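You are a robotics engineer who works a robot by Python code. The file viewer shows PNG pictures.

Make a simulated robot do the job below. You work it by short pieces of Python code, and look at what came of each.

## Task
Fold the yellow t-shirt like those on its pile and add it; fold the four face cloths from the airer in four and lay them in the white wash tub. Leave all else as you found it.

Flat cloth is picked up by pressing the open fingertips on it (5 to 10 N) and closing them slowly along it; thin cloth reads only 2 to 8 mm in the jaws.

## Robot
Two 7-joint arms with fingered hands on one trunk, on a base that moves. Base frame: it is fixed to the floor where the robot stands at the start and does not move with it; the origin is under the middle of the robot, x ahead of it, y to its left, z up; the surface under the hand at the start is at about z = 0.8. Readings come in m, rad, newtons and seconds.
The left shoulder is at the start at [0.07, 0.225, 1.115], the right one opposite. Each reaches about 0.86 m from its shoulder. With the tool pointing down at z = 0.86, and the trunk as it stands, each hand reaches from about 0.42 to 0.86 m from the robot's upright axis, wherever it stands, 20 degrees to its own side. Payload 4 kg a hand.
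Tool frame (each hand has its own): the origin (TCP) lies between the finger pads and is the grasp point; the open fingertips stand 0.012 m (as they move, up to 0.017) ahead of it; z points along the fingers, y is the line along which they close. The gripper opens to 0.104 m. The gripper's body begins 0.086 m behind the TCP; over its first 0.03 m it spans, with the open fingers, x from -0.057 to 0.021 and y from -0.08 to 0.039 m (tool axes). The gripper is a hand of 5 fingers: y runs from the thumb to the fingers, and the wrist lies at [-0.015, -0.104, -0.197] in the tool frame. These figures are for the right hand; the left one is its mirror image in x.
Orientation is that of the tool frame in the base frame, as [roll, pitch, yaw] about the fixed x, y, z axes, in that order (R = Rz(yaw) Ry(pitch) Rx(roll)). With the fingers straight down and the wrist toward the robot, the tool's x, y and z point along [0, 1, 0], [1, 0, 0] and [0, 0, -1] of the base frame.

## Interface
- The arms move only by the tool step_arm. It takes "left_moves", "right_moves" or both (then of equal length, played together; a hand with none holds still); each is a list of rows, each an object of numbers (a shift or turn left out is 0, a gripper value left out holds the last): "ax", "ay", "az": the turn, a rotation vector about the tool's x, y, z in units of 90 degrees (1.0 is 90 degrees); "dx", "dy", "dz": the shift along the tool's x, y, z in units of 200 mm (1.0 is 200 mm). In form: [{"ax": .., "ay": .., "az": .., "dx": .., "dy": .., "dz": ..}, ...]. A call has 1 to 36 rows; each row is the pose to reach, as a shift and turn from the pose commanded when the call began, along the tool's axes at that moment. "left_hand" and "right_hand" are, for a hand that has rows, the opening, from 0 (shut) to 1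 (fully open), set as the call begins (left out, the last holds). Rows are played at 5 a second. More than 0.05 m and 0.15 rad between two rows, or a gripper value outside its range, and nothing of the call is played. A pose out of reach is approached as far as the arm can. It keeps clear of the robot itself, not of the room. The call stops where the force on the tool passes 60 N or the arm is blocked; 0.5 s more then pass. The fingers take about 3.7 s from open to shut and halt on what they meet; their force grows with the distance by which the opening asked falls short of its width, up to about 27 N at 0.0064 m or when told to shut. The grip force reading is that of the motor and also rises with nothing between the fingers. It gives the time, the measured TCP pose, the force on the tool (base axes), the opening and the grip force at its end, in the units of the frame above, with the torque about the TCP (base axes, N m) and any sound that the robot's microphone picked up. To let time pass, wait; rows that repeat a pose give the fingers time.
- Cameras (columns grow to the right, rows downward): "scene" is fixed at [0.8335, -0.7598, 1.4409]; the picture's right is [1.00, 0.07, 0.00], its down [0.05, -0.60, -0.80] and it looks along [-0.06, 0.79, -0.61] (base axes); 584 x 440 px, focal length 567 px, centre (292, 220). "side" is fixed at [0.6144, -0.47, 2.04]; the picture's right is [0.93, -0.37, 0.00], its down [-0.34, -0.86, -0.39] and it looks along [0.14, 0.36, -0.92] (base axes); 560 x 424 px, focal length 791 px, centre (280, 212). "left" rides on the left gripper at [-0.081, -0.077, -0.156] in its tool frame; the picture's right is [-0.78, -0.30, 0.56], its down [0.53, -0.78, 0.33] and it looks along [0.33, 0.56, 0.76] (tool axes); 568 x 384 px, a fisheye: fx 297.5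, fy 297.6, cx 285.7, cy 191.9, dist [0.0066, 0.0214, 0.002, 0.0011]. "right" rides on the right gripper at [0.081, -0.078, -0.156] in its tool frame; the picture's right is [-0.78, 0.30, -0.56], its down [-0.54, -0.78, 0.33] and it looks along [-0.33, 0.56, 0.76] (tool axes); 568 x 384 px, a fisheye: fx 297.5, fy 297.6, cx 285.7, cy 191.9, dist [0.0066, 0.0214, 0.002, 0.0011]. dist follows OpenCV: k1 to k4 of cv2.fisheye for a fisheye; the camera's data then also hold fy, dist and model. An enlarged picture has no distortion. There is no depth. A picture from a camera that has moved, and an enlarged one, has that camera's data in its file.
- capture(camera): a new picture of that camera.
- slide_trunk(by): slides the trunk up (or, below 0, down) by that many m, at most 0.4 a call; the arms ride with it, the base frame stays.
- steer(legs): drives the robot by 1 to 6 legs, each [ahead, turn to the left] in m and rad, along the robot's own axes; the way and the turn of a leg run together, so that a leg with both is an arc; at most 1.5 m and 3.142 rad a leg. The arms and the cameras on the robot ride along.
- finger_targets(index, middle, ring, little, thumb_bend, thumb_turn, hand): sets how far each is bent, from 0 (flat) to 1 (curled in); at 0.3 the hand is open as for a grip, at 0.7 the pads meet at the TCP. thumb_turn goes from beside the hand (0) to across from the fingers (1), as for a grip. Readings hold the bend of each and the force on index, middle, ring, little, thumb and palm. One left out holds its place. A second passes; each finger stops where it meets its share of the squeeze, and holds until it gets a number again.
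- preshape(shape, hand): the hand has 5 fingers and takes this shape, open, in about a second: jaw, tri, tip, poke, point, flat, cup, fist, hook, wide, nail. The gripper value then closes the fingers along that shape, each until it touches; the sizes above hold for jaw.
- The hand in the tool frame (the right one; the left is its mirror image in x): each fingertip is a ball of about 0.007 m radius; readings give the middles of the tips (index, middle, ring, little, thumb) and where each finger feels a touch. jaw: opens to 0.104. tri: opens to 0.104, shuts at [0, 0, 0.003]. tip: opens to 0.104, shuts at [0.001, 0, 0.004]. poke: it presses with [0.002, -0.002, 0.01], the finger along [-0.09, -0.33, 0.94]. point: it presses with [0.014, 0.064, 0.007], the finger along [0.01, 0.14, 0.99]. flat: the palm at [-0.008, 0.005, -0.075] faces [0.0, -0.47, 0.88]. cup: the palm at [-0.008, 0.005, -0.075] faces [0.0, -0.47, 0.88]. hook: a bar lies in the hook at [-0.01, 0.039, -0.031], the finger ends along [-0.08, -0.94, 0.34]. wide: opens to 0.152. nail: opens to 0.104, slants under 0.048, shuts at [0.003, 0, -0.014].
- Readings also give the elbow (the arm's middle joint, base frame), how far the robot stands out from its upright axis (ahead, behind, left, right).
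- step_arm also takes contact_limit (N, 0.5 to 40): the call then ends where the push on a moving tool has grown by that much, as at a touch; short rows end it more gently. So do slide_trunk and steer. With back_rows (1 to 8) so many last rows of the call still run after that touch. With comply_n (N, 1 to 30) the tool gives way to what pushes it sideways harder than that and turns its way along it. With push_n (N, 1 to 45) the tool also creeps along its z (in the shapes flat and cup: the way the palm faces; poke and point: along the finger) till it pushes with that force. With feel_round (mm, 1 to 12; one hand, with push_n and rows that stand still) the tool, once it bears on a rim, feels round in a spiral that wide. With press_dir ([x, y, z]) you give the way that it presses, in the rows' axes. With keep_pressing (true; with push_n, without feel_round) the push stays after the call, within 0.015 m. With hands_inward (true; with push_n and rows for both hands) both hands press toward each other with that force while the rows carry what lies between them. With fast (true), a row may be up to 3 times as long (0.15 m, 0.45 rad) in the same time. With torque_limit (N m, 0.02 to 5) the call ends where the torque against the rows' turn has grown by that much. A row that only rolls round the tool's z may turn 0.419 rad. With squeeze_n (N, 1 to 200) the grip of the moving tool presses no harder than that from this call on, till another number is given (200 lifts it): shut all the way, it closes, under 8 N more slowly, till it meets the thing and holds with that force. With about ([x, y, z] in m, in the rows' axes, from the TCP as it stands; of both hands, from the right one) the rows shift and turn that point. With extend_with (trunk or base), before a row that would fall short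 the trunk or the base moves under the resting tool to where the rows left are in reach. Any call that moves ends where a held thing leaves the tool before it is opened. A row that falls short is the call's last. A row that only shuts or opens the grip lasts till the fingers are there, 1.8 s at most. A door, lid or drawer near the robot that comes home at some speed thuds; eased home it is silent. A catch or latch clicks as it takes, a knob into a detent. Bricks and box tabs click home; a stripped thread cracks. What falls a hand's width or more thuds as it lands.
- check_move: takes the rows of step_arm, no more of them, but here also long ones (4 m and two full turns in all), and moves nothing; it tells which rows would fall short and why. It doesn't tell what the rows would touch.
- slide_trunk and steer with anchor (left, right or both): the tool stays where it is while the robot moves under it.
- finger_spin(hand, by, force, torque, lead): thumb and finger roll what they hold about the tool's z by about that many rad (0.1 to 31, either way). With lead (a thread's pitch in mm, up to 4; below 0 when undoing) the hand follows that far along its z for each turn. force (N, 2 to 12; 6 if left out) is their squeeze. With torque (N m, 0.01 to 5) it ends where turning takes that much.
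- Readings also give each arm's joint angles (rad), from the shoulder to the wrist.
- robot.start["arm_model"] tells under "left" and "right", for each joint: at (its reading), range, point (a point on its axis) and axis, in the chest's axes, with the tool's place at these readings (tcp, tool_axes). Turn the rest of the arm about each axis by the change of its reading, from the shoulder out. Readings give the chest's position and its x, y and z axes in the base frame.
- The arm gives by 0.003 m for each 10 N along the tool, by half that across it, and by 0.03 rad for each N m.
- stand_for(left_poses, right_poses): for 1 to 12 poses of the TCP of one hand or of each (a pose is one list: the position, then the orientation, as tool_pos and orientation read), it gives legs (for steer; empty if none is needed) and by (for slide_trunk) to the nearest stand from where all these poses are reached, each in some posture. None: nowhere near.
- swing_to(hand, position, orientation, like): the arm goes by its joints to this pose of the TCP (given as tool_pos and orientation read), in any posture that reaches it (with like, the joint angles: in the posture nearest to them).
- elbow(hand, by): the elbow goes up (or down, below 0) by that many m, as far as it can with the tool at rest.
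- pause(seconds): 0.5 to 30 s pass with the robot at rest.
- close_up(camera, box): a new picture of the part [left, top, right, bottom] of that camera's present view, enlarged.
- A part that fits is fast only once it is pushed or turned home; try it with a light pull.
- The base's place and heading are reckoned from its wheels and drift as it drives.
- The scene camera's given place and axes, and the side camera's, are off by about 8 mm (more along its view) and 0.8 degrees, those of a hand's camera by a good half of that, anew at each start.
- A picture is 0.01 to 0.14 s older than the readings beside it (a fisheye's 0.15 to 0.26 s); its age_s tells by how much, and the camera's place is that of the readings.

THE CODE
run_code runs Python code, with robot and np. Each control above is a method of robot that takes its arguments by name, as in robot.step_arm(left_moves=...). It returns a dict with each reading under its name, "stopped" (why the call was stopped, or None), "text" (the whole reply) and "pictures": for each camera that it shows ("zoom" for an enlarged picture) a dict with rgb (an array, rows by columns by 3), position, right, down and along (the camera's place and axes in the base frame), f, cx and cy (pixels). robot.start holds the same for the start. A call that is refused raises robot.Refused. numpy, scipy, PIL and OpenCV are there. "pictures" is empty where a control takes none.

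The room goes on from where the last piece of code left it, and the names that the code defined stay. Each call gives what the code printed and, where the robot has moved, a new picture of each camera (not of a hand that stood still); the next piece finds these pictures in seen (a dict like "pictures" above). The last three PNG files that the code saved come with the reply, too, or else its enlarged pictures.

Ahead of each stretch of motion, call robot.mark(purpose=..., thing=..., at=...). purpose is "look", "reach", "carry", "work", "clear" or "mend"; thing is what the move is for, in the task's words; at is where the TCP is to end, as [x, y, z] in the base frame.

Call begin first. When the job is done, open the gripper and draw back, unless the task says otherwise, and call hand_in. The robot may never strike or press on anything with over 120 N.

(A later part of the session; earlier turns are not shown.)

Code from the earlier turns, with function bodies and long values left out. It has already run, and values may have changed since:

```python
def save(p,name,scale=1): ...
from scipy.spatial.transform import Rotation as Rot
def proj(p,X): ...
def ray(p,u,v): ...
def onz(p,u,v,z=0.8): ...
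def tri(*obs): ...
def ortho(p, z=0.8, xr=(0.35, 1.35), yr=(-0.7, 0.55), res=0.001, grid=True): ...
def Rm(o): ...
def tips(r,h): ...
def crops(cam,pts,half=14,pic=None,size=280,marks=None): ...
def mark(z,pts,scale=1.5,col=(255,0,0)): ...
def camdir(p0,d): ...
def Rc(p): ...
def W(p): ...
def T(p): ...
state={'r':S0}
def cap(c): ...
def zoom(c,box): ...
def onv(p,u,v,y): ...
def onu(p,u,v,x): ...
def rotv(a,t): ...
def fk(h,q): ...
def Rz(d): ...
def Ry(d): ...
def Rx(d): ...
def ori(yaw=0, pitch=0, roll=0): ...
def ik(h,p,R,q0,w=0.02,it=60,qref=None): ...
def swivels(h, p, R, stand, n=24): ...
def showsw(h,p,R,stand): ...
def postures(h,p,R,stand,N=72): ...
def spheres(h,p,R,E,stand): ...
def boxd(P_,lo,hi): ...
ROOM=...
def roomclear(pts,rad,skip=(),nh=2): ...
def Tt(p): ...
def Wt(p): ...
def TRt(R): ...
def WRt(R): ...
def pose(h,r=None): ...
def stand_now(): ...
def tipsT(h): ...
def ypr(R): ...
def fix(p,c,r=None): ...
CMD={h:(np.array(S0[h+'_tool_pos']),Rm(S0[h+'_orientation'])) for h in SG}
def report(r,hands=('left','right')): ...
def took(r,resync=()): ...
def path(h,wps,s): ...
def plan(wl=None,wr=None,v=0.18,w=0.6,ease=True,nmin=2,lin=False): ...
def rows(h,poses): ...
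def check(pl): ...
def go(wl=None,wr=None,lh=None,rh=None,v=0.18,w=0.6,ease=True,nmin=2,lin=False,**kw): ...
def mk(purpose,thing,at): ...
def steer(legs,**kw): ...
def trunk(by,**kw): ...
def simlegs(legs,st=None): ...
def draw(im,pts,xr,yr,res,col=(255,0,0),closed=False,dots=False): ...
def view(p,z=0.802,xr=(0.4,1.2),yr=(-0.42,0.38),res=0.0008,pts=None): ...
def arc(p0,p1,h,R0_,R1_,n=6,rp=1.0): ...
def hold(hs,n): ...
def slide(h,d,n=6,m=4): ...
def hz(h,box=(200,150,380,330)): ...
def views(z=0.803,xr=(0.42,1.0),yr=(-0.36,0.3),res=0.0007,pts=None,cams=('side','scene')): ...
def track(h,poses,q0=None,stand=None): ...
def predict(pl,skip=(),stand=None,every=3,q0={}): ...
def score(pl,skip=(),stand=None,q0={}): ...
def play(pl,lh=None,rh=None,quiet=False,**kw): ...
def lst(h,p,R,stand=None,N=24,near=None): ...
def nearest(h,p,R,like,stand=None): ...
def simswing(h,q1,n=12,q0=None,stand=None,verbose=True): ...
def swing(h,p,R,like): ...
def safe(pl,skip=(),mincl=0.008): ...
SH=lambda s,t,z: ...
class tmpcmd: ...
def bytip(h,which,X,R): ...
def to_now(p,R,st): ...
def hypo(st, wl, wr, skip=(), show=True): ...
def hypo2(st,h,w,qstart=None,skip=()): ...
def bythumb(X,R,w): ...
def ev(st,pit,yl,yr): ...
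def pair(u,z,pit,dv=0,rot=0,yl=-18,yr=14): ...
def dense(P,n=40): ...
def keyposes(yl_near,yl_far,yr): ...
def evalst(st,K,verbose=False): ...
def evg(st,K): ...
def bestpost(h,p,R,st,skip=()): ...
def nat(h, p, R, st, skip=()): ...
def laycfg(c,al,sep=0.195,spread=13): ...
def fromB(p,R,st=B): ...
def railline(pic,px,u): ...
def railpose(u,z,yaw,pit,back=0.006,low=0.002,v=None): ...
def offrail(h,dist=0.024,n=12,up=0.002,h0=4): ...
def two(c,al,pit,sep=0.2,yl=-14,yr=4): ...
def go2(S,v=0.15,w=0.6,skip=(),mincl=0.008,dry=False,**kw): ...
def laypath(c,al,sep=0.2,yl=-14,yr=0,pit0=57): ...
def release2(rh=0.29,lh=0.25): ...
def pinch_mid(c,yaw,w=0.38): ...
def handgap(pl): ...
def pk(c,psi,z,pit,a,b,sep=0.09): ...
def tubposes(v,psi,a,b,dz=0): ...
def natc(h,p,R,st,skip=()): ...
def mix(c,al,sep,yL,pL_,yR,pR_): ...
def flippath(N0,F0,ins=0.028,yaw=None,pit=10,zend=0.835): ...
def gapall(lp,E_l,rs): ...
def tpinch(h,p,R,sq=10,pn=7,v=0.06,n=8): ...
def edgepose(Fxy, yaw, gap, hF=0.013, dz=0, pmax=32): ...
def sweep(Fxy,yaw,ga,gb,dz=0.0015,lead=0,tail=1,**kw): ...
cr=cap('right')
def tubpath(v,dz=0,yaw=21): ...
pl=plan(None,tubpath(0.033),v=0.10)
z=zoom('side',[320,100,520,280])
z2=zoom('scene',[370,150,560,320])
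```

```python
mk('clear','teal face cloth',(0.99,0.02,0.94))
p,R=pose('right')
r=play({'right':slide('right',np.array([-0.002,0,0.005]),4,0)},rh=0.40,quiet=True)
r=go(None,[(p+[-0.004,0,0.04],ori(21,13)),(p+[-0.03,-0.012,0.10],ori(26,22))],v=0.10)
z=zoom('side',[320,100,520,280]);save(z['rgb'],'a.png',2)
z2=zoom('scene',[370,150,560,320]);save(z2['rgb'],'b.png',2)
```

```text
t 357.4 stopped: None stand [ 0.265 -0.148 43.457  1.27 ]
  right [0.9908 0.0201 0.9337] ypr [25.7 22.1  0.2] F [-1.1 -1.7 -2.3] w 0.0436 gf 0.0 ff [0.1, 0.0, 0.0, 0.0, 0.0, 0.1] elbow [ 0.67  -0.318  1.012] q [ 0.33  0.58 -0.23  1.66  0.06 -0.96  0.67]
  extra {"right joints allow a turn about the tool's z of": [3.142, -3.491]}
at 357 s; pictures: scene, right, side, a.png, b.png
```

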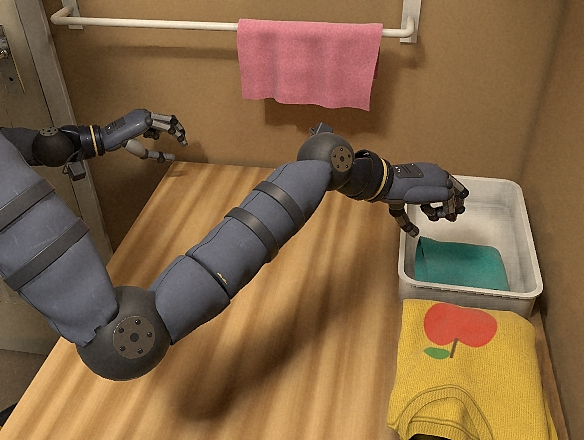

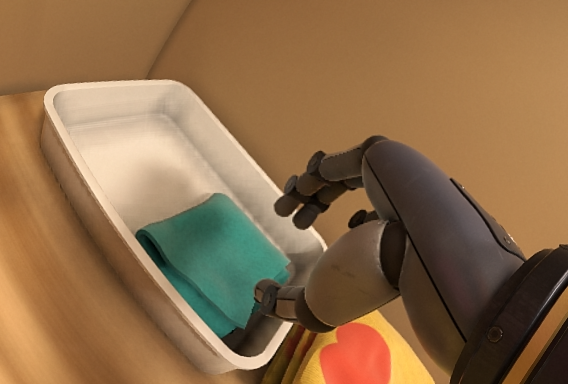

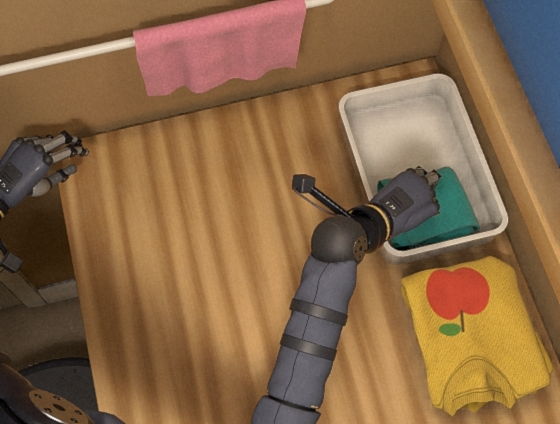

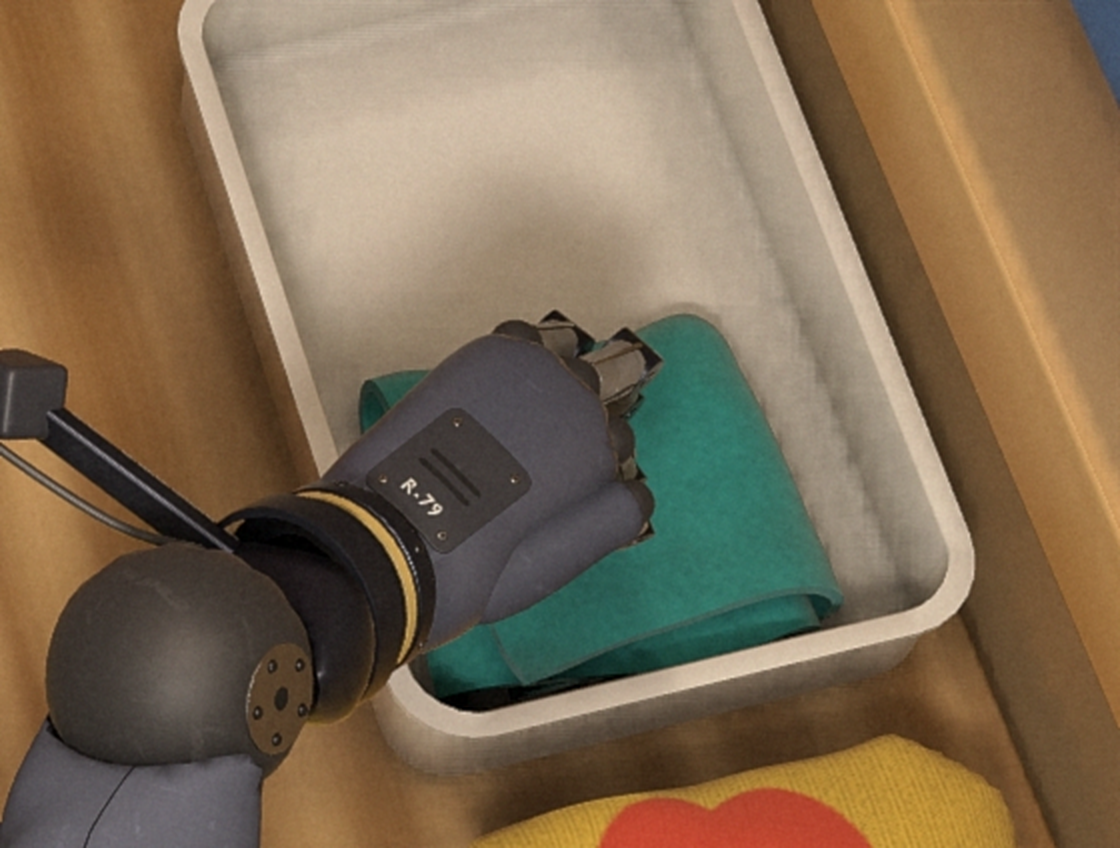

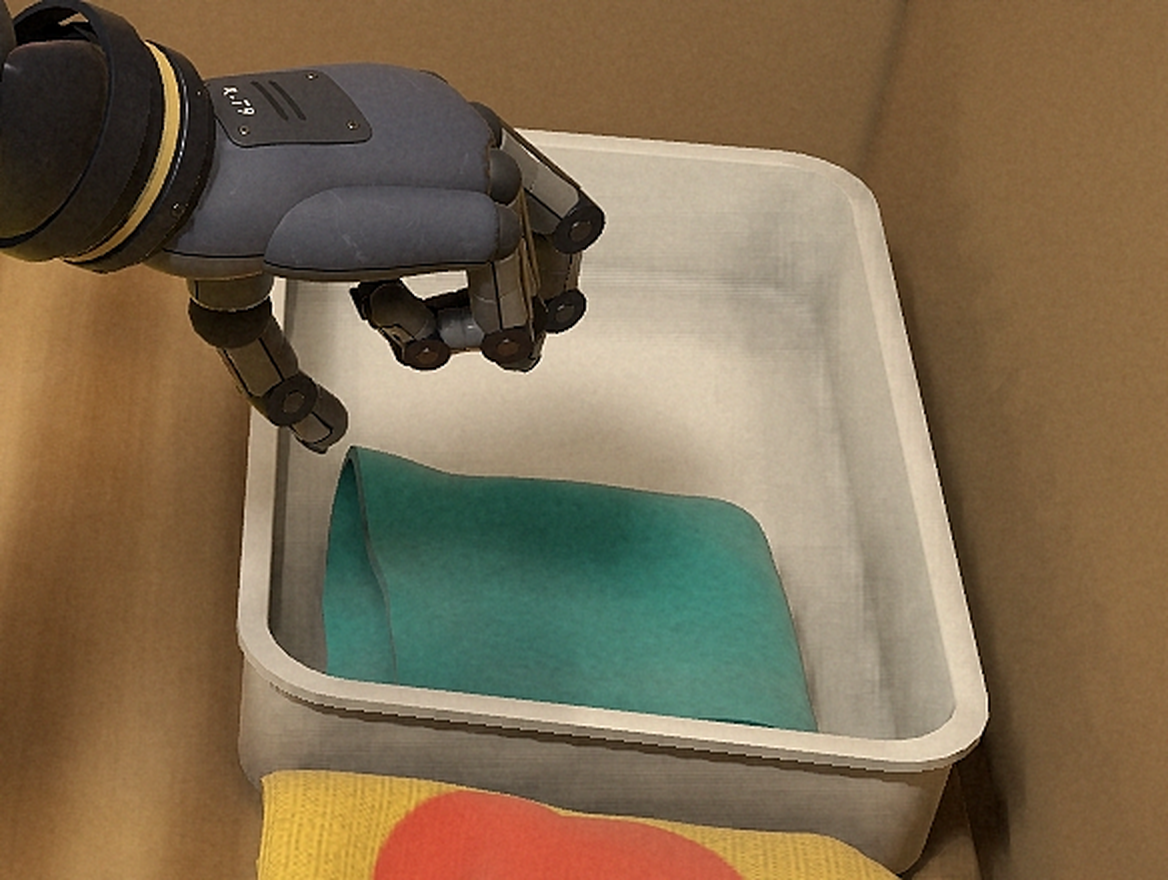

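```python
z2=zoom('scene',[220,5,400,125]);save(z2['rgb'],'b.png',2)
z=zoom('side',[120,0,320,110]);save(z['rgb'],'a.png',2)
st=stand_now()
for h,u,yws in(('left',0.666,(50,57,65,72)),('right',0.865,(75,82,90))):
    for yw_ in yws:
        g,R=railpose(u,1.12,yw_,93);print(h,yw_,'grasp',nat(h,g,R,st,skip=('pink',)),'\n      pre',nat(h,g-R[:,2]*0.07,R,st))
```

```text
left 50 grasp (np.float64(0.55), (0.013, 'rail15'), array([0.22, 0.17, 0.96]), array([ 0.3,  0.2, -0.9,  1.7, -1.9, -1. ,  1.8])) 
      pre (np.float64(0.54), (0.067, 'rail15'), array([0.18, 0.12, 0.95]), array([ 0.1,  0.1, -0.9,  1.8, -2.1, -1. ,  1.7]))
left 57 grasp (np.float64(0.56), (0.021, 'rail15'), array([0.24, 0.19, 0.98]), array([ 0.4,  0.2, -1. ,  1.6, -1.8, -1.2,  1.7])) 
      pre (np.float64(0.53), (0.076, 'handle5'), array([0.21, 0.15, 0.95]), array([ 0.3,  0.1, -1. ,  1.8, -1.9, -1.2,  1.6]))
left 65 grasp (np.float64(0.53), (0.029, 'rail15'), array([0.28, 0.21, 1.  ]), array([ 0.6,  0.1, -1.2,  1.5, -1.7, -1.5,  1.6])) 
      pre (np.float64(0.48), (0.068, 'handle5'), array([0.26, 0.16, 0.97]), array([ 0.4,  0.1, -1.2,  1.6, -1.9, -1.5,  1.5]))
left 72 grasp (np.float64(0.44), (0.035, 'rail15'), array([0.3 , 0.19, 1.  ]), array([ 0.6,  0.1, -1.2,  1.4, -1.7, -1.6,  1.5])) 
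      pre (np.float64(0.39), (0.084, 'handle4'), array([0.29, 0.16, 0.98]), array([ 0.5,  0. , -1.2,  1.5, -1.8, -1.6,  1.4]))
right 75 grasp (np.float64(0.53), (0.045, 'rail15'), array([ 0.63, -0.16,  1.  ]), array([ 0.6,  0.1, -0.2,  1.1, -0.2,  0.7,  0.6])) 
      pre (np.float64(0.56), (0.103, 'pink15'), array([ 0.6 , -0.21,  0.97]), array([ 0.3,  0.2, -0.1,  1.4, -0.4,  0.7,  0.8]))
right 82 grasp (np.float64(0.55), (0.045, 'rail15'), array([ 0.65, -0.15,  1.01]), array([ 0.6,  0.1, -0.2,  1. , -0.3,  0.8,  0.8])) 
      pre (np.float64(0.55), (0.105, 'pink15'), array([ 0.61, -0.2 ,  0.98]), array([ 0.4,  0.2, -0. ,  1.3, -0.6,  0.8,  1. ]))
right 90 grasp (np.float64(0.53), (0.044, 'rail15'), array([ 0.66, -0.14,  1.03]), array([ 0.7,  0.1, -0.2,  0.9, -0.5,  1. ,  1. ])) 
      pre (np.float64(0.55), (0.104, 'pink15'), array([ 0.63, -0.18,  0.99]), array([ 0.5,  0.1,  0. ,  1.1, -0.7,  1. ,  1.2]))
at 357 s; pictures: b.png, a.png
```

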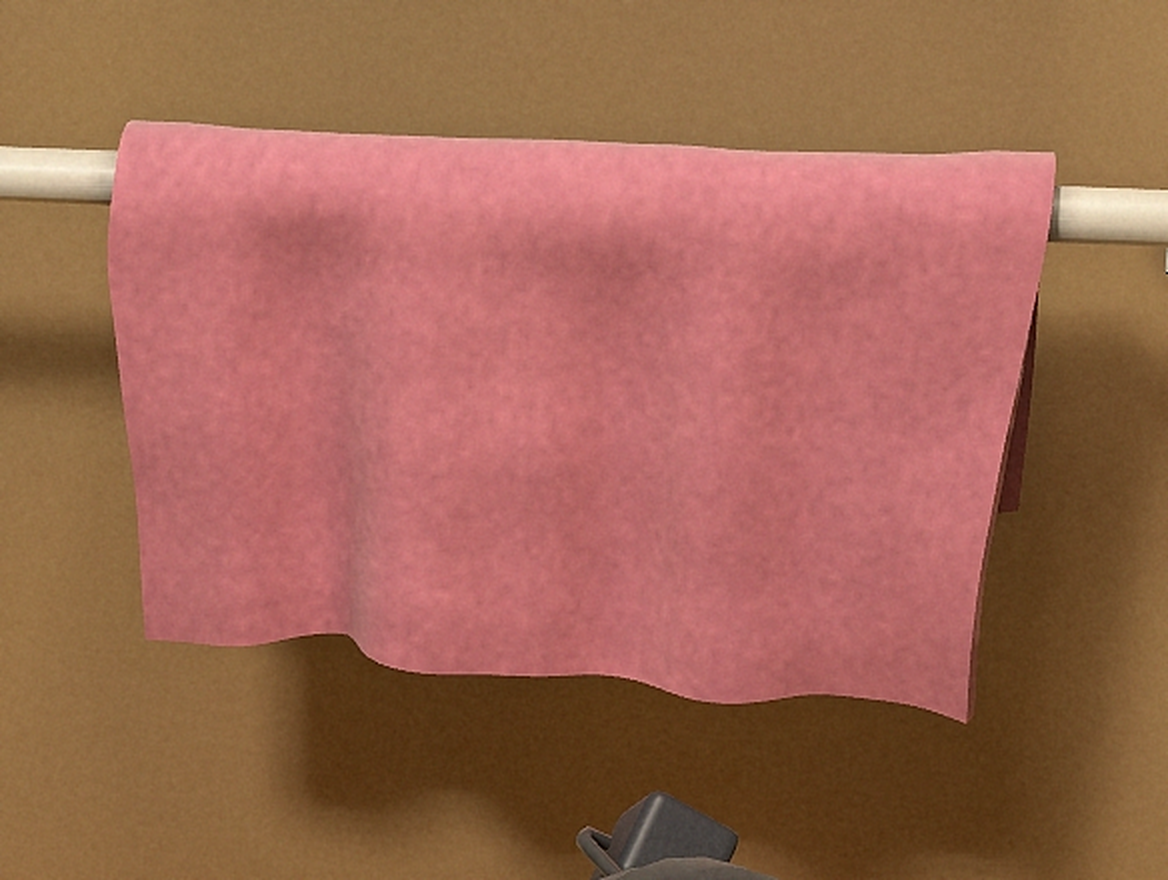

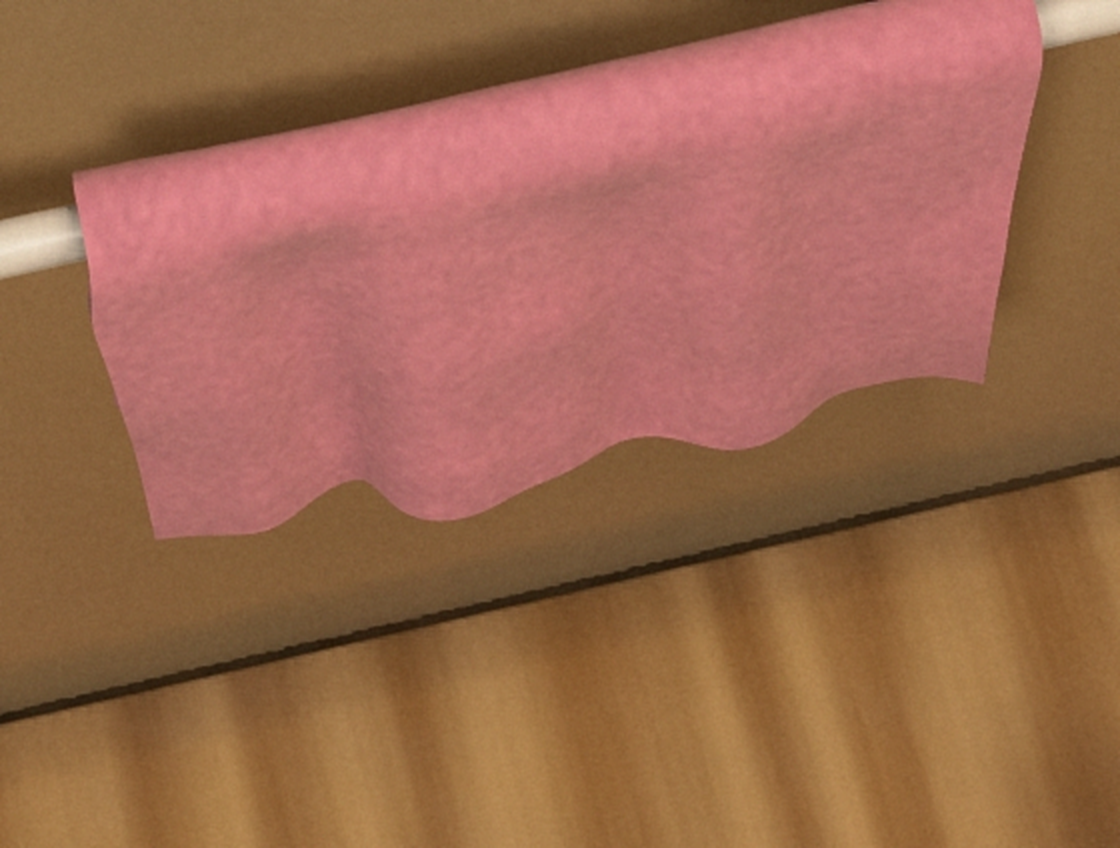

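```python
print(onv(z2,111/2,175/2,0.268),onv(z2,1053/2,212/2,0.268),onv(z,78/2,235/2,0.277),onv(z,1042/2,25/2,0.277))
gL,RL_=railpose(0.668,1.12,62,93);gR,RR_=railpose(0.865,1.12,82,93)
preL=gL-RL_[:,2]*0.06;preR=gR-RR_[:,2]*0.06
q1,E=nearest('right',preR,RR_,np.array([0.42,0.25,-0.1,1.25,-0.4,0.8,0.9]));print(q1.round(2),E.round(2));c=simswing('right',q1,8)
pl=plan([(np.array([0.55,0.215,0.96]),ori(45,68)),(np.array([0.605,0.195,1.07]),ori(57,88)),(preL,RL_)],None,v=0.2,w=0.7);predict(pl,every=2);check(pl)
```

```text
[0.64261046 0.268      1.12379806] [0.88737323 0.268      1.12435967] [0.64305384 0.277      1.12061201] [0.89024565 0.277      1.12019764]
[ 0.44  0.21 -0.14  1.26 -0.41  0.8   0.91] [ 0.63 -0.2   0.99]
0.0 [0.99  0.02  0.934] cam [0.84 0.04 1.05] E [ 0.67 -0.32  1.01] (0.073, 'counter5')
0.12 [1.002 0.058 0.958] cam [0.84 0.05 1.06] E [ 0.67 -0.3   1.01] (0.077, 'counter5')
0.25 [1.005 0.092 0.984] cam [0.83 0.06 1.06] E [ 0.66 -0.29  1.  ] (0.083, 'counter5')
0.38 [1.    0.123 1.012] cam [0.82 0.06 1.06] E [ 0.66 -0.28  1.  ] (0.091, 'counter5')
0.5 [0.986 0.15  1.039] cam [0.81 0.07 1.06] E [ 0.65 -0.26  0.99] (0.101, 'counter5')
0.62 [0.964 0.173 1.063] cam [0.8  0.07 1.06] E [ 0.65 -0.25  0.99] (0.105, 'rail17')
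0.75 [0.934 0.191 1.085] cam [0.79 0.07 1.05] E [ 0.64 -0.23  0.99] (0.087, 'rail17')
0.88 [0.897 0.204 1.102] cam [0.77 0.07 1.04] E [ 0.64 -0.22  0.99] (0.068, 'pink17')
1.0 [0.856 0.212 1.115] cam [0.75 0.07 1.03] E [ 0.63 -0.2   0.99] (0.059, 'pink17')
left 1 [0.517 0.238 0.904] elbow [0.03 0.05 0.97] q [-0.38  0.29 -0.48  1.99 -1.71 -0.42  1.77] err 0.0 0.0 (0.092, 'wall15')
left 3 [0.549 0.215 0.959] elbow [0.07 0.04 0.95] q [-0.31  0.16 -0.63  1.92 -2.01 -0.7   1.86] err 0.0 0.0 (0.106, 'rail15')
left 5 [0.582 0.199 1.027] elbow [0.13 0.03 0.94] q [-0.19  0.02 -0.72  1.84 -2.21 -0.88  1.82] err 0.0 0.0 (0.099, 'rail15')
left 7 [0.62  0.202 1.092] elbow [0.2  0.03 0.94] q [-0.03 -0.11 -0.74  1.72 -2.33 -0.99  1.77] err 0.0 0.0 (0.094, 'rail15')
left 9 [0.637 0.219 1.115] elbow [0.23 0.04 0.95] q [ 0.05 -0.16 -0.7   1.67 -2.34 -1.    1.75] err 0.0 0.0 (0.079, 'rail15')
10 rows: every row is in reach
left fingertips at the last pose, as now bent (base frame): [[0.666, 0.144, 1.135], [0.652, 0.154, 1.135], [0.606, 0.115, 1.105], [0.593, 0.116, 1.103], [0.66, 0.15, 1.093]]
at 357 s; pictures: scene, side
```

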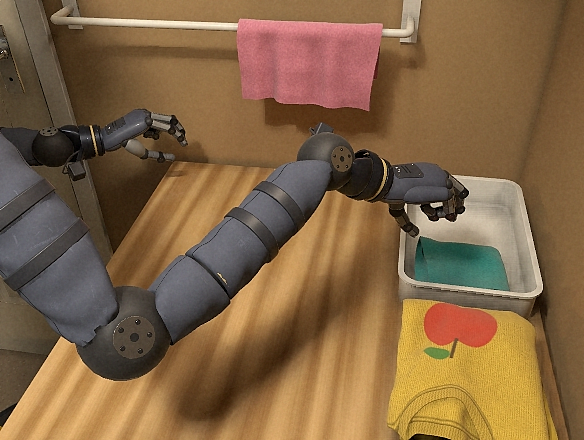

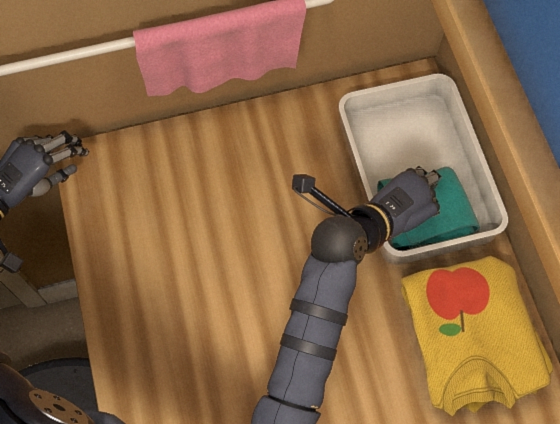

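```python
mk('reach','pink face cloth',gR)
r=swing('right',preR,RR_,q1)
mk('reach','pink face cloth',gL)
r=play(safe(pl),lh=0.40)
print(tipsT('left').round(3),tipsT('right').round(3))
```

```text
Traceback (most recent call last):
  File "code197", line 3, in <module>
    r=swing('right',preR,RR_,q1)
  File "code39", line 3, in swing
    r=robot.swing_to(hand=h,position=[float(x) for x in Wt(p)],orientation=[float(x) for x in Rot.from_matrix(WRt(R)).as_euler('xyz')],like=[float(x) for x in like])
Refused: it found no way there; nothing moved
at 357 s; pictures: scene, side
```

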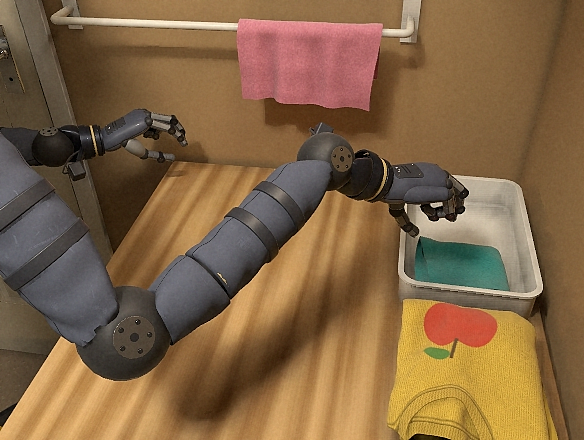

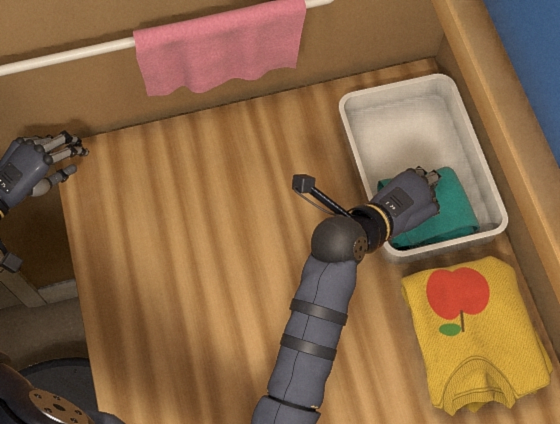

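```python
def jpath(h,p1,R1,like,n):
    st=stand_now();Rb=Rz(st[2]);c=np.array([st[0],st[1],st[3]]);q0=np.array(state['r'][h+'_joint angles']);q1,_=nearest(h,p1,R1,np.array(like))
    def F(q):
        x,R,_,_=fk(h,q);return Rb@x+c,Rb@R
    p0,R0_=Tt(CMD[h][0]),TRt(CMD[h][1]);(a0,A0),(a1,A1)=F(q0),F(q1)
    e0,e1=p0-a0,p1-a1;r0,r1=Rot.from_matrix(R0_@A0.T).as_rotvec(),Rot.from_matrix(R1@A1.T).as_rotvec()
    t=np.arange(n)/n+.5/n;vel=np.clip(np.minimum(t,1-t)/min(0.3,2.5/n),0,1);out=[]
    for s in np.cumsum(vel)/vel.sum():
        x,R=F(q0+(q1-q0)*s);out.append((x+e0*(1-s)+e1*s,Rot.from_rotvec(r0*(1-s)+r1*s).as_matrix()@R))
    return out
def stepmax(ps,h):
    ps=[(Tt(CMD[h][0]),TRt(CMD[h][1]))]+ps
    return round(max(np.linalg.norm(a[0]-b[0]) for a,b in zip(ps,ps[1:])),3),round(max(Rot.from_matrix(a[1]@b[1].T).magnitude() for a,b in zip(ps,ps[1:])),3)
n=17
pl={'right':jpath('right',preR,RR_,[0.42,0.25,-0.1,1.25,-0.4,0.8,0.9],n),'left':jpath('left',preL,RL_,[0.25,0.08,-1.0,1.7,-2.0,-1.2,1.6],n)}
print(stepmax(pl['right'],'right'),stepmax(pl['left'],'left'),handgap(pl));predict(pl,every=2);check(pl)
```

```text
(np.float64(0.025), 0.109) (np.float64(0.023), 0.073) 0.068
right 1 [0.996 0.036 0.943] elbow [ 0.67 -0.31  1.01] q [ 0.33  0.56 -0.23  1.63  0.04 -0.86  0.68] err 0.0 0.0 (0.074, 'counter5')
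right 3 [1.005 0.076 0.971] elbow [ 0.66 -0.3   1.  ] q [ 0.35  0.51 -0.21  1.58 -0.02 -0.62  0.71] err 0.0 0.0 (0.08, 'counter5')
right 5 [1.003 0.112 1.001] elbow [ 0.66 -0.28  1.  ] q [ 0.36  0.46 -0.2   1.52 -0.08 -0.38  0.73] err 0.0 0.0 (0.088, 'counter5')
right 7 [0.991 0.143 1.031] elbow [ 0.65 -0.27  0.99] q [ 0.38  0.41 -0.18  1.47 -0.11 -0.14  0.74] err 0.0 0.0 (0.098, 'counter5')
right 9 [0.968 0.169 1.059] elbow [ 0.65 -0.25  0.99] q [ 0.4   0.37 -0.19  1.42 -0.13  0.1   0.73] err 0.0 0.0 (0.108, 'counter5')
right 11 [0.936 0.19  1.083] elbow [ 0.65 -0.24  0.99] q [ 0.42  0.34 -0.21  1.36 -0.13  0.34  0.73] err 0.0 0.0 (0.115, 'pink15')
right 13 [0.897 0.204 1.102] elbow [ 0.65 -0.23  0.99] q [ 0.44  0.33 -0.26  1.31 -0.13  0.57  0.74] err 0.0 0.0 (0.101, 'pink15')
right 15 [0.861 0.211 1.113] elbow [ 0.65 -0.23  1.  ] q [ 0.47  0.32 -0.3   1.26 -0.13  0.75  0.75] err 0.0 0.0 (0.095, 'pink15')
right 16 [0.856 0.212 1.115] elbow [ 0.65 -0.22  1.  ] q [ 0.47  0.32 -0.31  1.26 -0.13  0.77  0.75] err 0.0 0.0 (0.095, 'pink15')
left 1 [0.515 0.254 0.89 ] elbow [0.03 0.06 0.97] q [-0.37  0.31 -0.43  1.98 -1.52 -0.34  1.63] err 0.0 0.0 (0.073, 'wall15')
left 3 [0.541 0.262 0.909] elbow [0.06 0.06 0.96] q [-0.3   0.23 -0.46  1.94 -1.63 -0.42  1.63] err 0.0 0.0 (0.074, 'wall15')
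left 5 [0.565 0.266 0.933] elbow [0.09 0.05 0.95] q [-0.23  0.16 -0.51  1.89 -1.75 -0.51  1.64] err 0.0 0.0 (0.078, 'wall15')
left 7 [0.587 0.266 0.963] elbow [0.12 0.05 0.94] q [-0.16  0.1  -0.55  1.84 -1.86 -0.61  1.65] err 0.0 0.0 (0.074, 'rail15')
left 9 [0.607 0.261 0.998] elbow [0.15 0.05 0.94] q [-0.1   0.04 -0.6   1.8  -1.97 -0.72  1.67] err 0.0 0.0 (0.059, 'rail15')
left 11 [0.622 0.251 1.037] elbow [0.18 0.05 0.94] q [-0.03 -0.02 -0.66  1.75 -2.08 -0.83  1.68] err 0.0 0.0 (0.052, 'rail15')
left 13 [0.632 0.237 1.077] elbow [0.2  0.05 0.94] q [ 0.03 -0.07 -0.71  1.71 -2.18 -0.94  1.69] err 0.0 0.0 (0.06, 'rail15')
left 15 [0.637 0.221 1.11 ] elbow [0.23 0.06 0.95] q [ 0.08 -0.11 -0.75  1.67 -2.26 -1.03  1.7 ] err 0.0 0.0 (0.077, 'rail15')
left 16 [0.637 0.219 1.115] elbow [0.23 0.06 0.95] q [ 0.09 -0.12 -0.75  1.66 -2.27 -1.04  1.71] err 0.0 0.0 (0.079, 'rail15')
17 rows: every row is in reach
left fingertips at the last pose, as now bent (base frame): [[0.666, 0.144, 1.135], [0.652, 0.154, 1.135], [0.606, 0.115, 1.105], [0.593, 0.116, 1.103], [0.66, 0.15, 1.093]]
right fingertips at the last pose, as now bent (base frame): [[0.868, 0.121, 1.142], [0.883, 0.117, 1.142], [0.885, 0.056, 1.104], [0.894, 0.048, 1.103], [0.876, 0.121, 1.085]]
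at 357 s; pictures: scene, side
```

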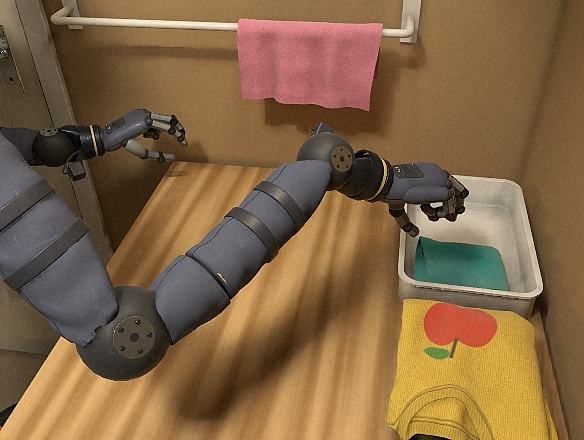

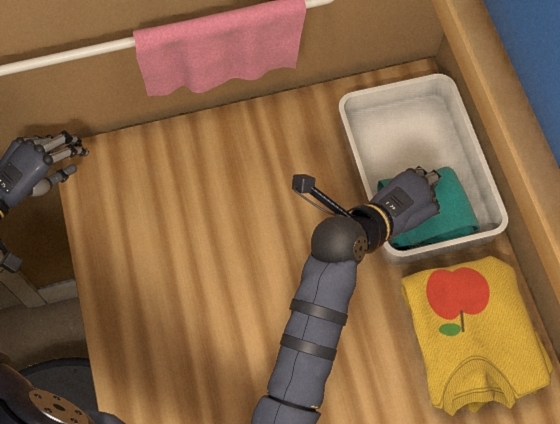

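```python
pl['left']=plan([(np.array([0.55,0.215,0.96]),ori(45,68)),(np.array([0.605,0.195,1.07]),ori(57,88)),(preL,RL_)],None,v=0.2,w=0.7,nmin=n)['left']
print(len(pl['left']),handgap(pl))
mk('reach','pink face cloth',gR)
r=play(safe(pl),lh=0.40,rh=0.40)
print(tipsT('left').round(3),tipsT('right').round(3))
```

```text
17 0.068
{'right': ((0.073, 'counter5'), 'err 0.000', 'dq 0.12', 'lim 0.72', array([ 0.65, -0.22,  1.  ]), array([ 0.47,  0.32, -0.31,  1.26, -0.13,  0.77,  0.75])), 'left': ((0.076, 'wall15'), 'err 0.000', 'dq 0.12', 'lim 0.25', array([0.23, 0.04, 0.95]), array([ 0.06, -0.15, -0.71,  1.66, -2.34, -1.  ,  1.75]))}
t 361.3 stopped: None stand [ 0.265 -0.148 43.457  1.27 ]
  right [0.857  0.2129 1.1143] ypr [81.5 93.2 -0. ] F [ 1.8 -1.2 -0.6] w 0.0436 gf 0.1 ff [0.1, 0.0, 0.0, 0.1, 0.1, 0.1] elbow [ 0.649 -0.222  0.995] q [ 0.47  0.3  -0.28  1.25 -0.16  0.78  0.76]
  left [0.6376 0.2183 1.1143] ypr [61.9 93.1  0. ] F [-1.1  3.5  2.8] w 0.0392 gf 0.1 ff [0.0, 0.0, 0.0, 0.1, 0.1, 0.0] elbow [0.231 0.103 0.949] q [ 0.2  -0.01 -0.9   1.66 -2.08 -1.18  1.6 ]
  extra {"left joints allow a turn about the tool's z of": [0.873, -0.349], "right joints allow a turn about the tool's z of": [1.222, -3.84]}
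[[0.646 0.217 1.143]
 [0.631 0.225 1.141]
 [0.589 0.181 1.104]
 [0.577 0.181 1.103]
 [0.639 0.222 1.086]] [[0.849 0.217 1.142]
 [0.865 0.215 1.142]
 [0.874 0.154 1.104]
 [0.884 0.147 1.103]
 [0.858 0.218 1.085]]
at 361 s; pictures: scene, right, left, side
```

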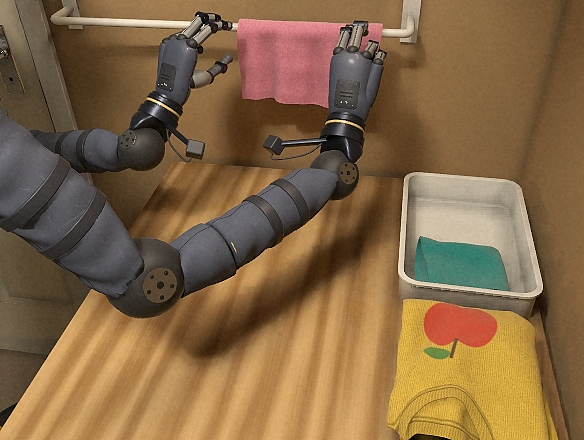

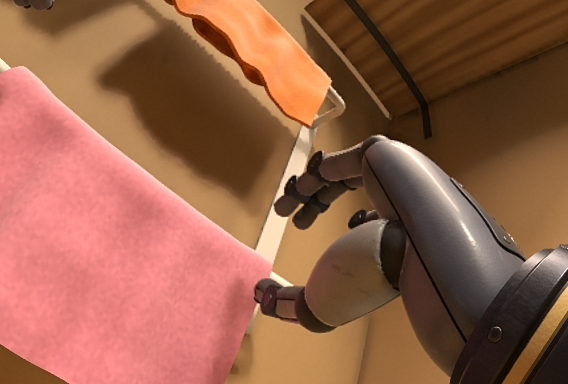

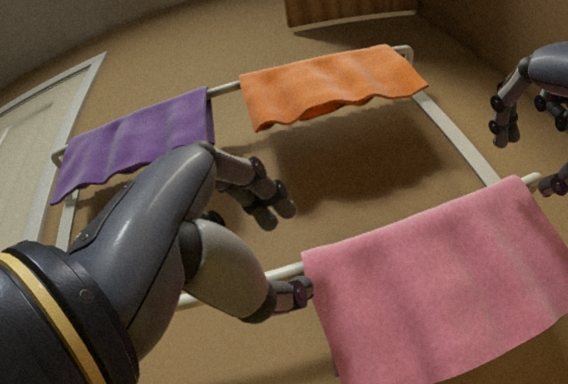

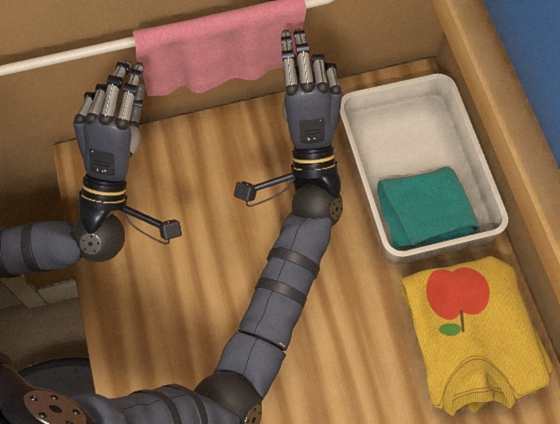

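```python
KEEP={'L1':cap('left'),'R1':cap('right'),'Lz':zoom('left',[40,30,440,220]),'Rz':zoom('right',[150,0,360,140])}
r=go([(gL,RL_)],[(gR,RR_)],v=0.07,quiet=True)
print(pose('left')[0].round(4),pose('right')[0].round(4),r['left_wrist_force'],r['right_wrist_force'])
r=play({'left':offrail('left'),'right':offrail('right')},lh=0,rh=0,squeeze_n=10)
z2=zoom('scene',[200,0,420,140]);save(z2['rgb'],'b.png',2)
```

```text
[0.6653 0.2717 1.1172] [0.8644 0.2706 1.1178] [0.5, 2.6, 3.1] [0.7, -1.8, 0.0]
t 368.4 stopped: None stand [ 0.265 -0.148 43.457  1.27 ]
  left [0.6541 0.2496 1.1184] ypr [61.9 93.1  0. ] F [1.3 2.5 2.3] w 0.0066 gf 9.9 ff [0.0, 0.0, 0.1, 0.0, 0.0, 0.0] elbow [0.245 0.122 0.956] q [ 0.27 -0.   -0.86  1.61 -2.04 -1.15  1.64]
  right [0.8615 0.2468 1.1181] ypr [81.5 93.1  0. ] F [ 0.1 -1.1 -0.1] w 0.0057 gf 10.1 ff [0.0, 0.0, 0.0, 0.0, 0.0, 0.1] elbow [ 0.656 -0.189  1.007] q [ 0.56  0.24 -0.31  1.13 -0.17  0.79  0.73]
  extra {"left joints allow a turn about the tool's z of": [0.873, -0.349], "right joints allow a turn about the tool's z of": [1.222, -3.84]}
at 368 s; pictures: scene, right, left, side, b.png
```

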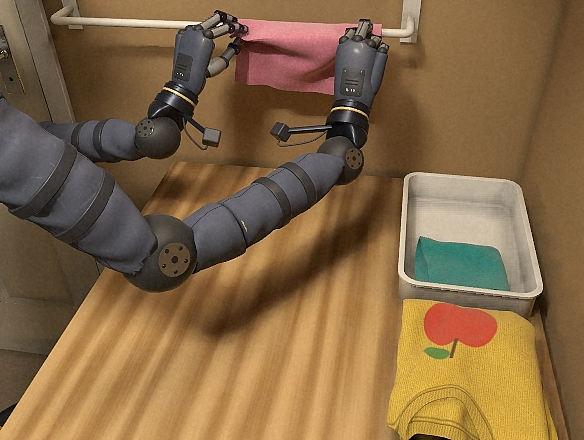

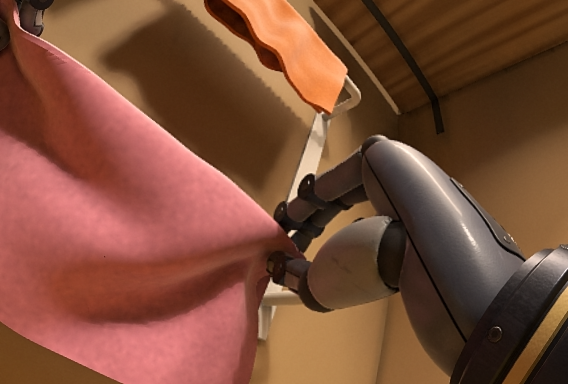

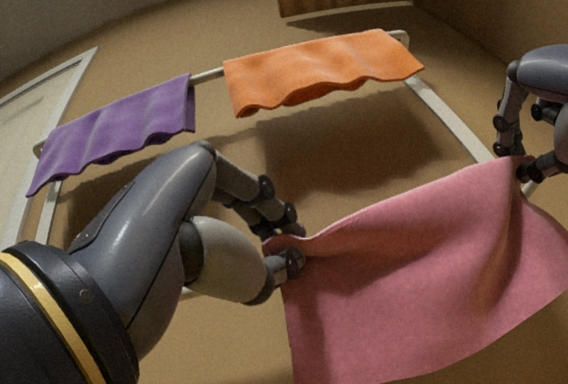

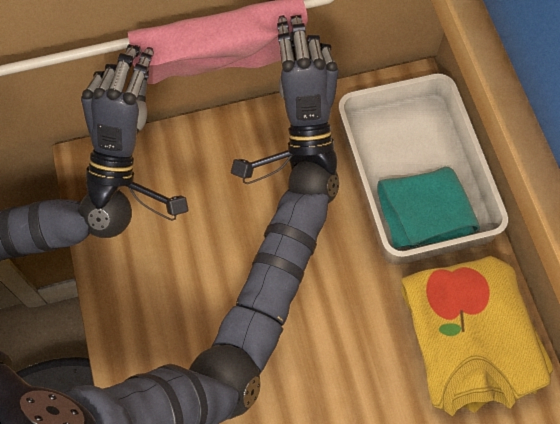

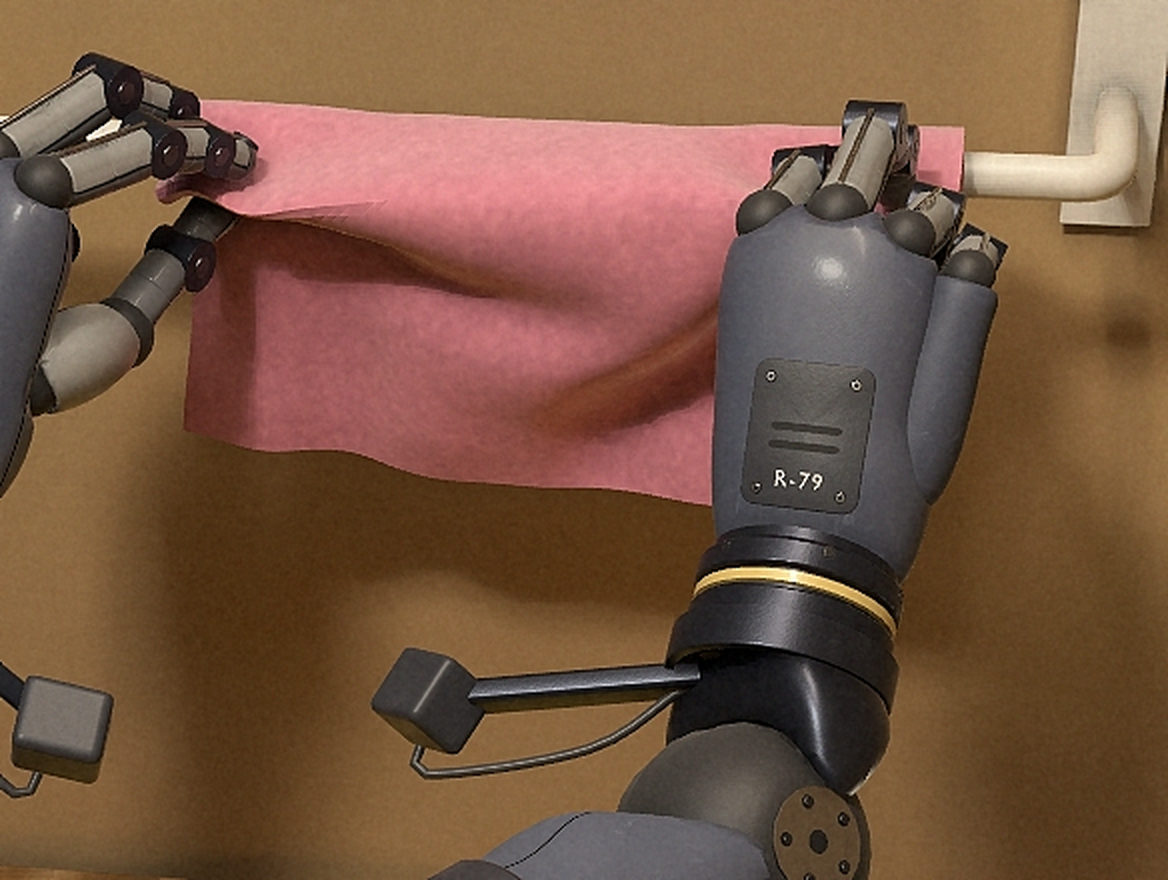

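```python
ROOM.pop('pink',None)
def pinkpath(yr=(80,76,72,68,66,65),pr=(85,70,55,46,40,38)):
    C=[(0.760,0.19,1.108),(0.763,0.135,1.05),(0.765,0.105,0.94),(0.760,0.055,0.875),(0.755,0.010,0.836),(0.751,-0.022,0.821)]
    al=(-2,-4,-7,-7,-7,-7);yl=(60,56,52,48,45,43);pl_=(86,74,58,51,47,45)
    return [mix(c,a,0.204,y1,p1,y2,p2) for c,a,y1,p1,y2,p2 in zip(C,al,yl,pl_,yr,pr)]
go2(pinkpath(),v=0.13,w=0.6,dry=True,skip=('table',))
```

```text
rows 20 camgap 0.109 sep 0.204..0.207
left 2 [0.657 0.207 1.112] elbow [0.25 0.09 0.95] q [ 0.2  -0.08 -0.9   1.66 -2.01 -1.13  1.54] err 0.0 0.0 (0.089, 'rail15')
left 5 [0.66  0.153 1.071] elbow [0.23 0.04 0.95] q [ 0.08 -0.15 -0.95  1.67 -1.95 -1.12  1.46] err 0.0 0.0 (0.137, 'rail15')
left 8 [0.663 0.131 1.004] elbow [0.22 0.02 0.95] q [-0.   -0.17 -0.96  1.62 -1.86 -1.11  1.48] err 0.0 0.0 (0.161, 'rail15')
left 11 [0.664 0.114 0.933] elbow [0.21 0.01 0.95] q [-0.05 -0.18 -0.94  1.53 -1.76 -1.07  1.52] err 0.0 0.0 (0.173, 'rail20')
left 14 [0.659 0.067 0.874] elbow [ 0.2  -0.01  0.95] q [-0.1  -0.2  -0.99  1.42 -1.74 -1.07  1.6 ] err 0.0 0.0 (0.173, 'rail20')
left 17 [0.652 0.009 0.829] elbow [ 0.2  -0.03  0.95] q [-0.14 -0.24 -1.05  1.28 -1.75 -1.08  1.67] err 0.0 0.0 (0.173, 'rail20')
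left 19 [ 0.65  -0.01   0.821] elbow [ 0.2  -0.03  0.96] q [-0.15 -0.25 -1.07  1.25 -1.76 -1.09  1.68] err 0.0 0.0 (0.173, 'rail20')
right 2 [0.862 0.201 1.112] elbow [ 0.66 -0.25  1.  ] q [ 0.43  0.39 -0.31  1.37 -0.17  0.63  0.81] err 0.0 0.0 (0.114, 'counter5')
right 5 [0.864 0.142 1.071] elbow [ 0.66 -0.33  1.01] q [ 0.26  0.6  -0.31  1.6  -0.18  0.41  0.9 ] err 0.0 0.0 (0.061, 'counter5')
right 8 [0.866 0.112 1.004] elbow [ 0.65 -0.37  1.02] q [ 0.16  0.69 -0.34  1.63 -0.19  0.31  0.91] err 0.0 0.0 (0.056, 'counter5')
right 11 [0.866 0.089 0.933] elbow [ 0.65 -0.38  1.02] q [ 0.11  0.72 -0.38  1.59 -0.21  0.24  0.91] err 0.0 0.0 (0.057, 'counter5')
right 14 [0.861 0.042 0.874] elbow [ 0.63 -0.41  1.02] q [-0.01  0.75 -0.36  1.59 -0.21  0.18  0.9 ] err 0.0 0.0 (0.041, 'scoop5')
right 17 [ 0.855 -0.016  0.829] elbow [ 0.62 -0.44  1.04] q [-0.15  0.8  -0.3   1.6  -0.2   0.17  0.9 ] err 0.0 0.0 (0.033, 'scoop5')
right 19 [ 0.852 -0.034  0.821] elbow [ 0.61 -0.45  1.04] q [-0.2   0.81 -0.27  1.6  -0.2   0.18  0.89] err 0.0 0.0 (0.033, 'scoop5')
left hand would fall short: row 18, 19, 20 (row 18: the arm would meet the robot's body; short by 0.011 m and 0.017 rad; the last pose is in reach with the trunk moved by -0.55 m; with extend_with the robot looks for a place from which the rows are in reach)
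at 369 s; pictures: scene, side
```

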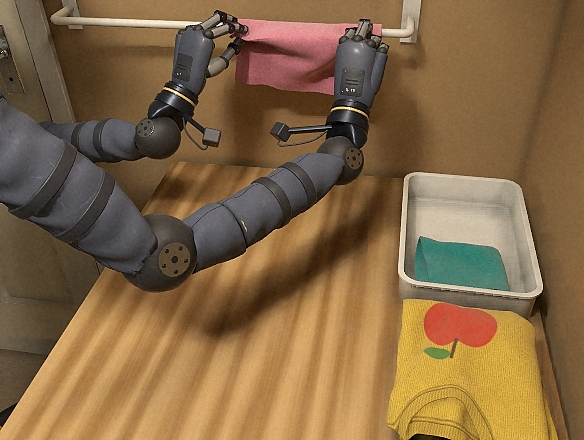

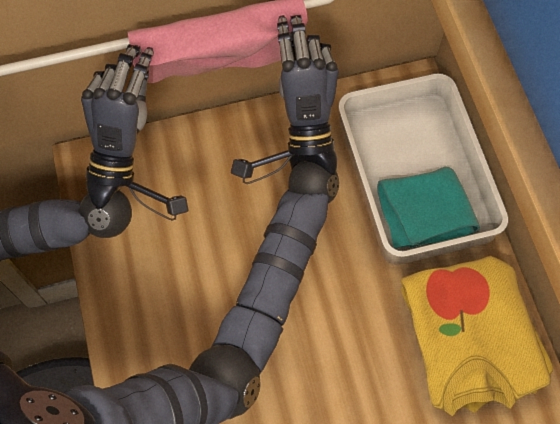

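```python
def pinkpath(dv=0.0,yl=(58,52,46,41,37,35),pl_=(86,74,56,48,43,41),yr=(80,76,72,68,66,65),pr=(85,70,55,46,40,38),al=(-2,-5,-8,-8,-8,-8)):
    C=[(0.760,0.19,1.108),(0.763,0.135,1.05),(0.765,0.105+dv,0.94),(0.760,0.055+dv,0.875),(0.755,0.010+dv,0.836),(0.751,-0.022+dv,0.821)]
    return [mix(c,a,0.204,y1,p1,y2,p2) for c,a,y1,p1,y2,p2 in zip(C,al,yl,pl_,yr,pr)]
for kw in [dict(),dict(dv=0.015),dict(dv=0.015,yl=(58,52,48,44,41,40)),dict(dv=0.01,yl=(56,48,40,35,31,30))]:
    S=pinkpath(**kw);pl=plan([a for a,b in S],[b for a,b in S],v=0.13)
    print(kw,handgap(pl),score(pl,skip=('table',)));print(robot.check_move(left_moves=rows('left',pl['left']),right_moves=rows('right',pl['right']))['text'].split('\n')[0][:150])
```

```text
{} 0.058 {'left': ((0.053, 'rail15'), 'err 0.000', 'dq 0.05', 'lim 0.23', array([ 0.18, -0.02,  0.95]), array([-0.17, -0.17, -1.04,  1.41, -1.61, -0.91,  1.53])), 'right': ((0.033, 'scoop5'), 'err 0.000', 'dq 0.12', 'lim 0.66', array([ 0.61, -0.45,  1.04]), array([-0.21,  0.81, -0.27,  1.6 , -0.2 ,  0.19,  0.89]))}
every row is in reach
{'dv': 0.015} 0.058 {'left': ((0.053, 'rail15'), 'err 0.000', 'dq 0.06', 'lim 0.25', array([ 0.18, -0.01,  0.95]), array([-0.16, -0.15, -1.02,  1.44, -1.59, -0.88,  1.51])), 'right': ((0.032, 'scoop5'), 'err 0.000', 'dq 0.12', 'lim 0.66', array([ 0.62, -0.45,  1.03]), array([-0.17,  0.8 , -0.3 ,  1.6 , -0.21,  0.16,  0.89]))}
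every row is in reach
{'dv': 0.015, 'yl': (58, 52, 48, 44, 41, 40)} 0.058 {'left': ((0.053, 'rail15'), 'err 0.000', 'dq 0.05', 'lim 0.20', array([ 0.19, -0.03,  0.95]), array([-0.17, -0.2 , -1.02,  1.38, -1.64, -0.97,  1.55])), 'right': ((0.032, 'scoop5'), 'err 0.000', 'dq 0.12', 'lim 0.66', array([ 0.62, -0.45,  1.03]), array([-0.17,  0.8 , -0.3 ,  1.6 , -0.21,  0.16,  0.89]))}
every row is in reach
{'dv': 0.01, 'yl': (56, 48, 40, 35, 31, 30)} 0.058 {'left': ((0.053, 'rail15'), 'err 0.000', 'dq 0.06', 'lim 0.30', array([ 0.17, -0.  ,  0.95]), array([-0.15, -0.1 , -1.03,  1.48, -1.54, -0.8 ,  1.48])), 'right': ((0.032, 'scoop5'), 'err 0.000', 'dq 0.12', 'lim 0.66', array([ 0.61, -0.45,  1.04]), array([-0.18,  0.8 , -0.29,  1.6 , -0.2 ,  0.17,  0.89]))}
every row is in reach
at 369 s; pictures: scene, side
```

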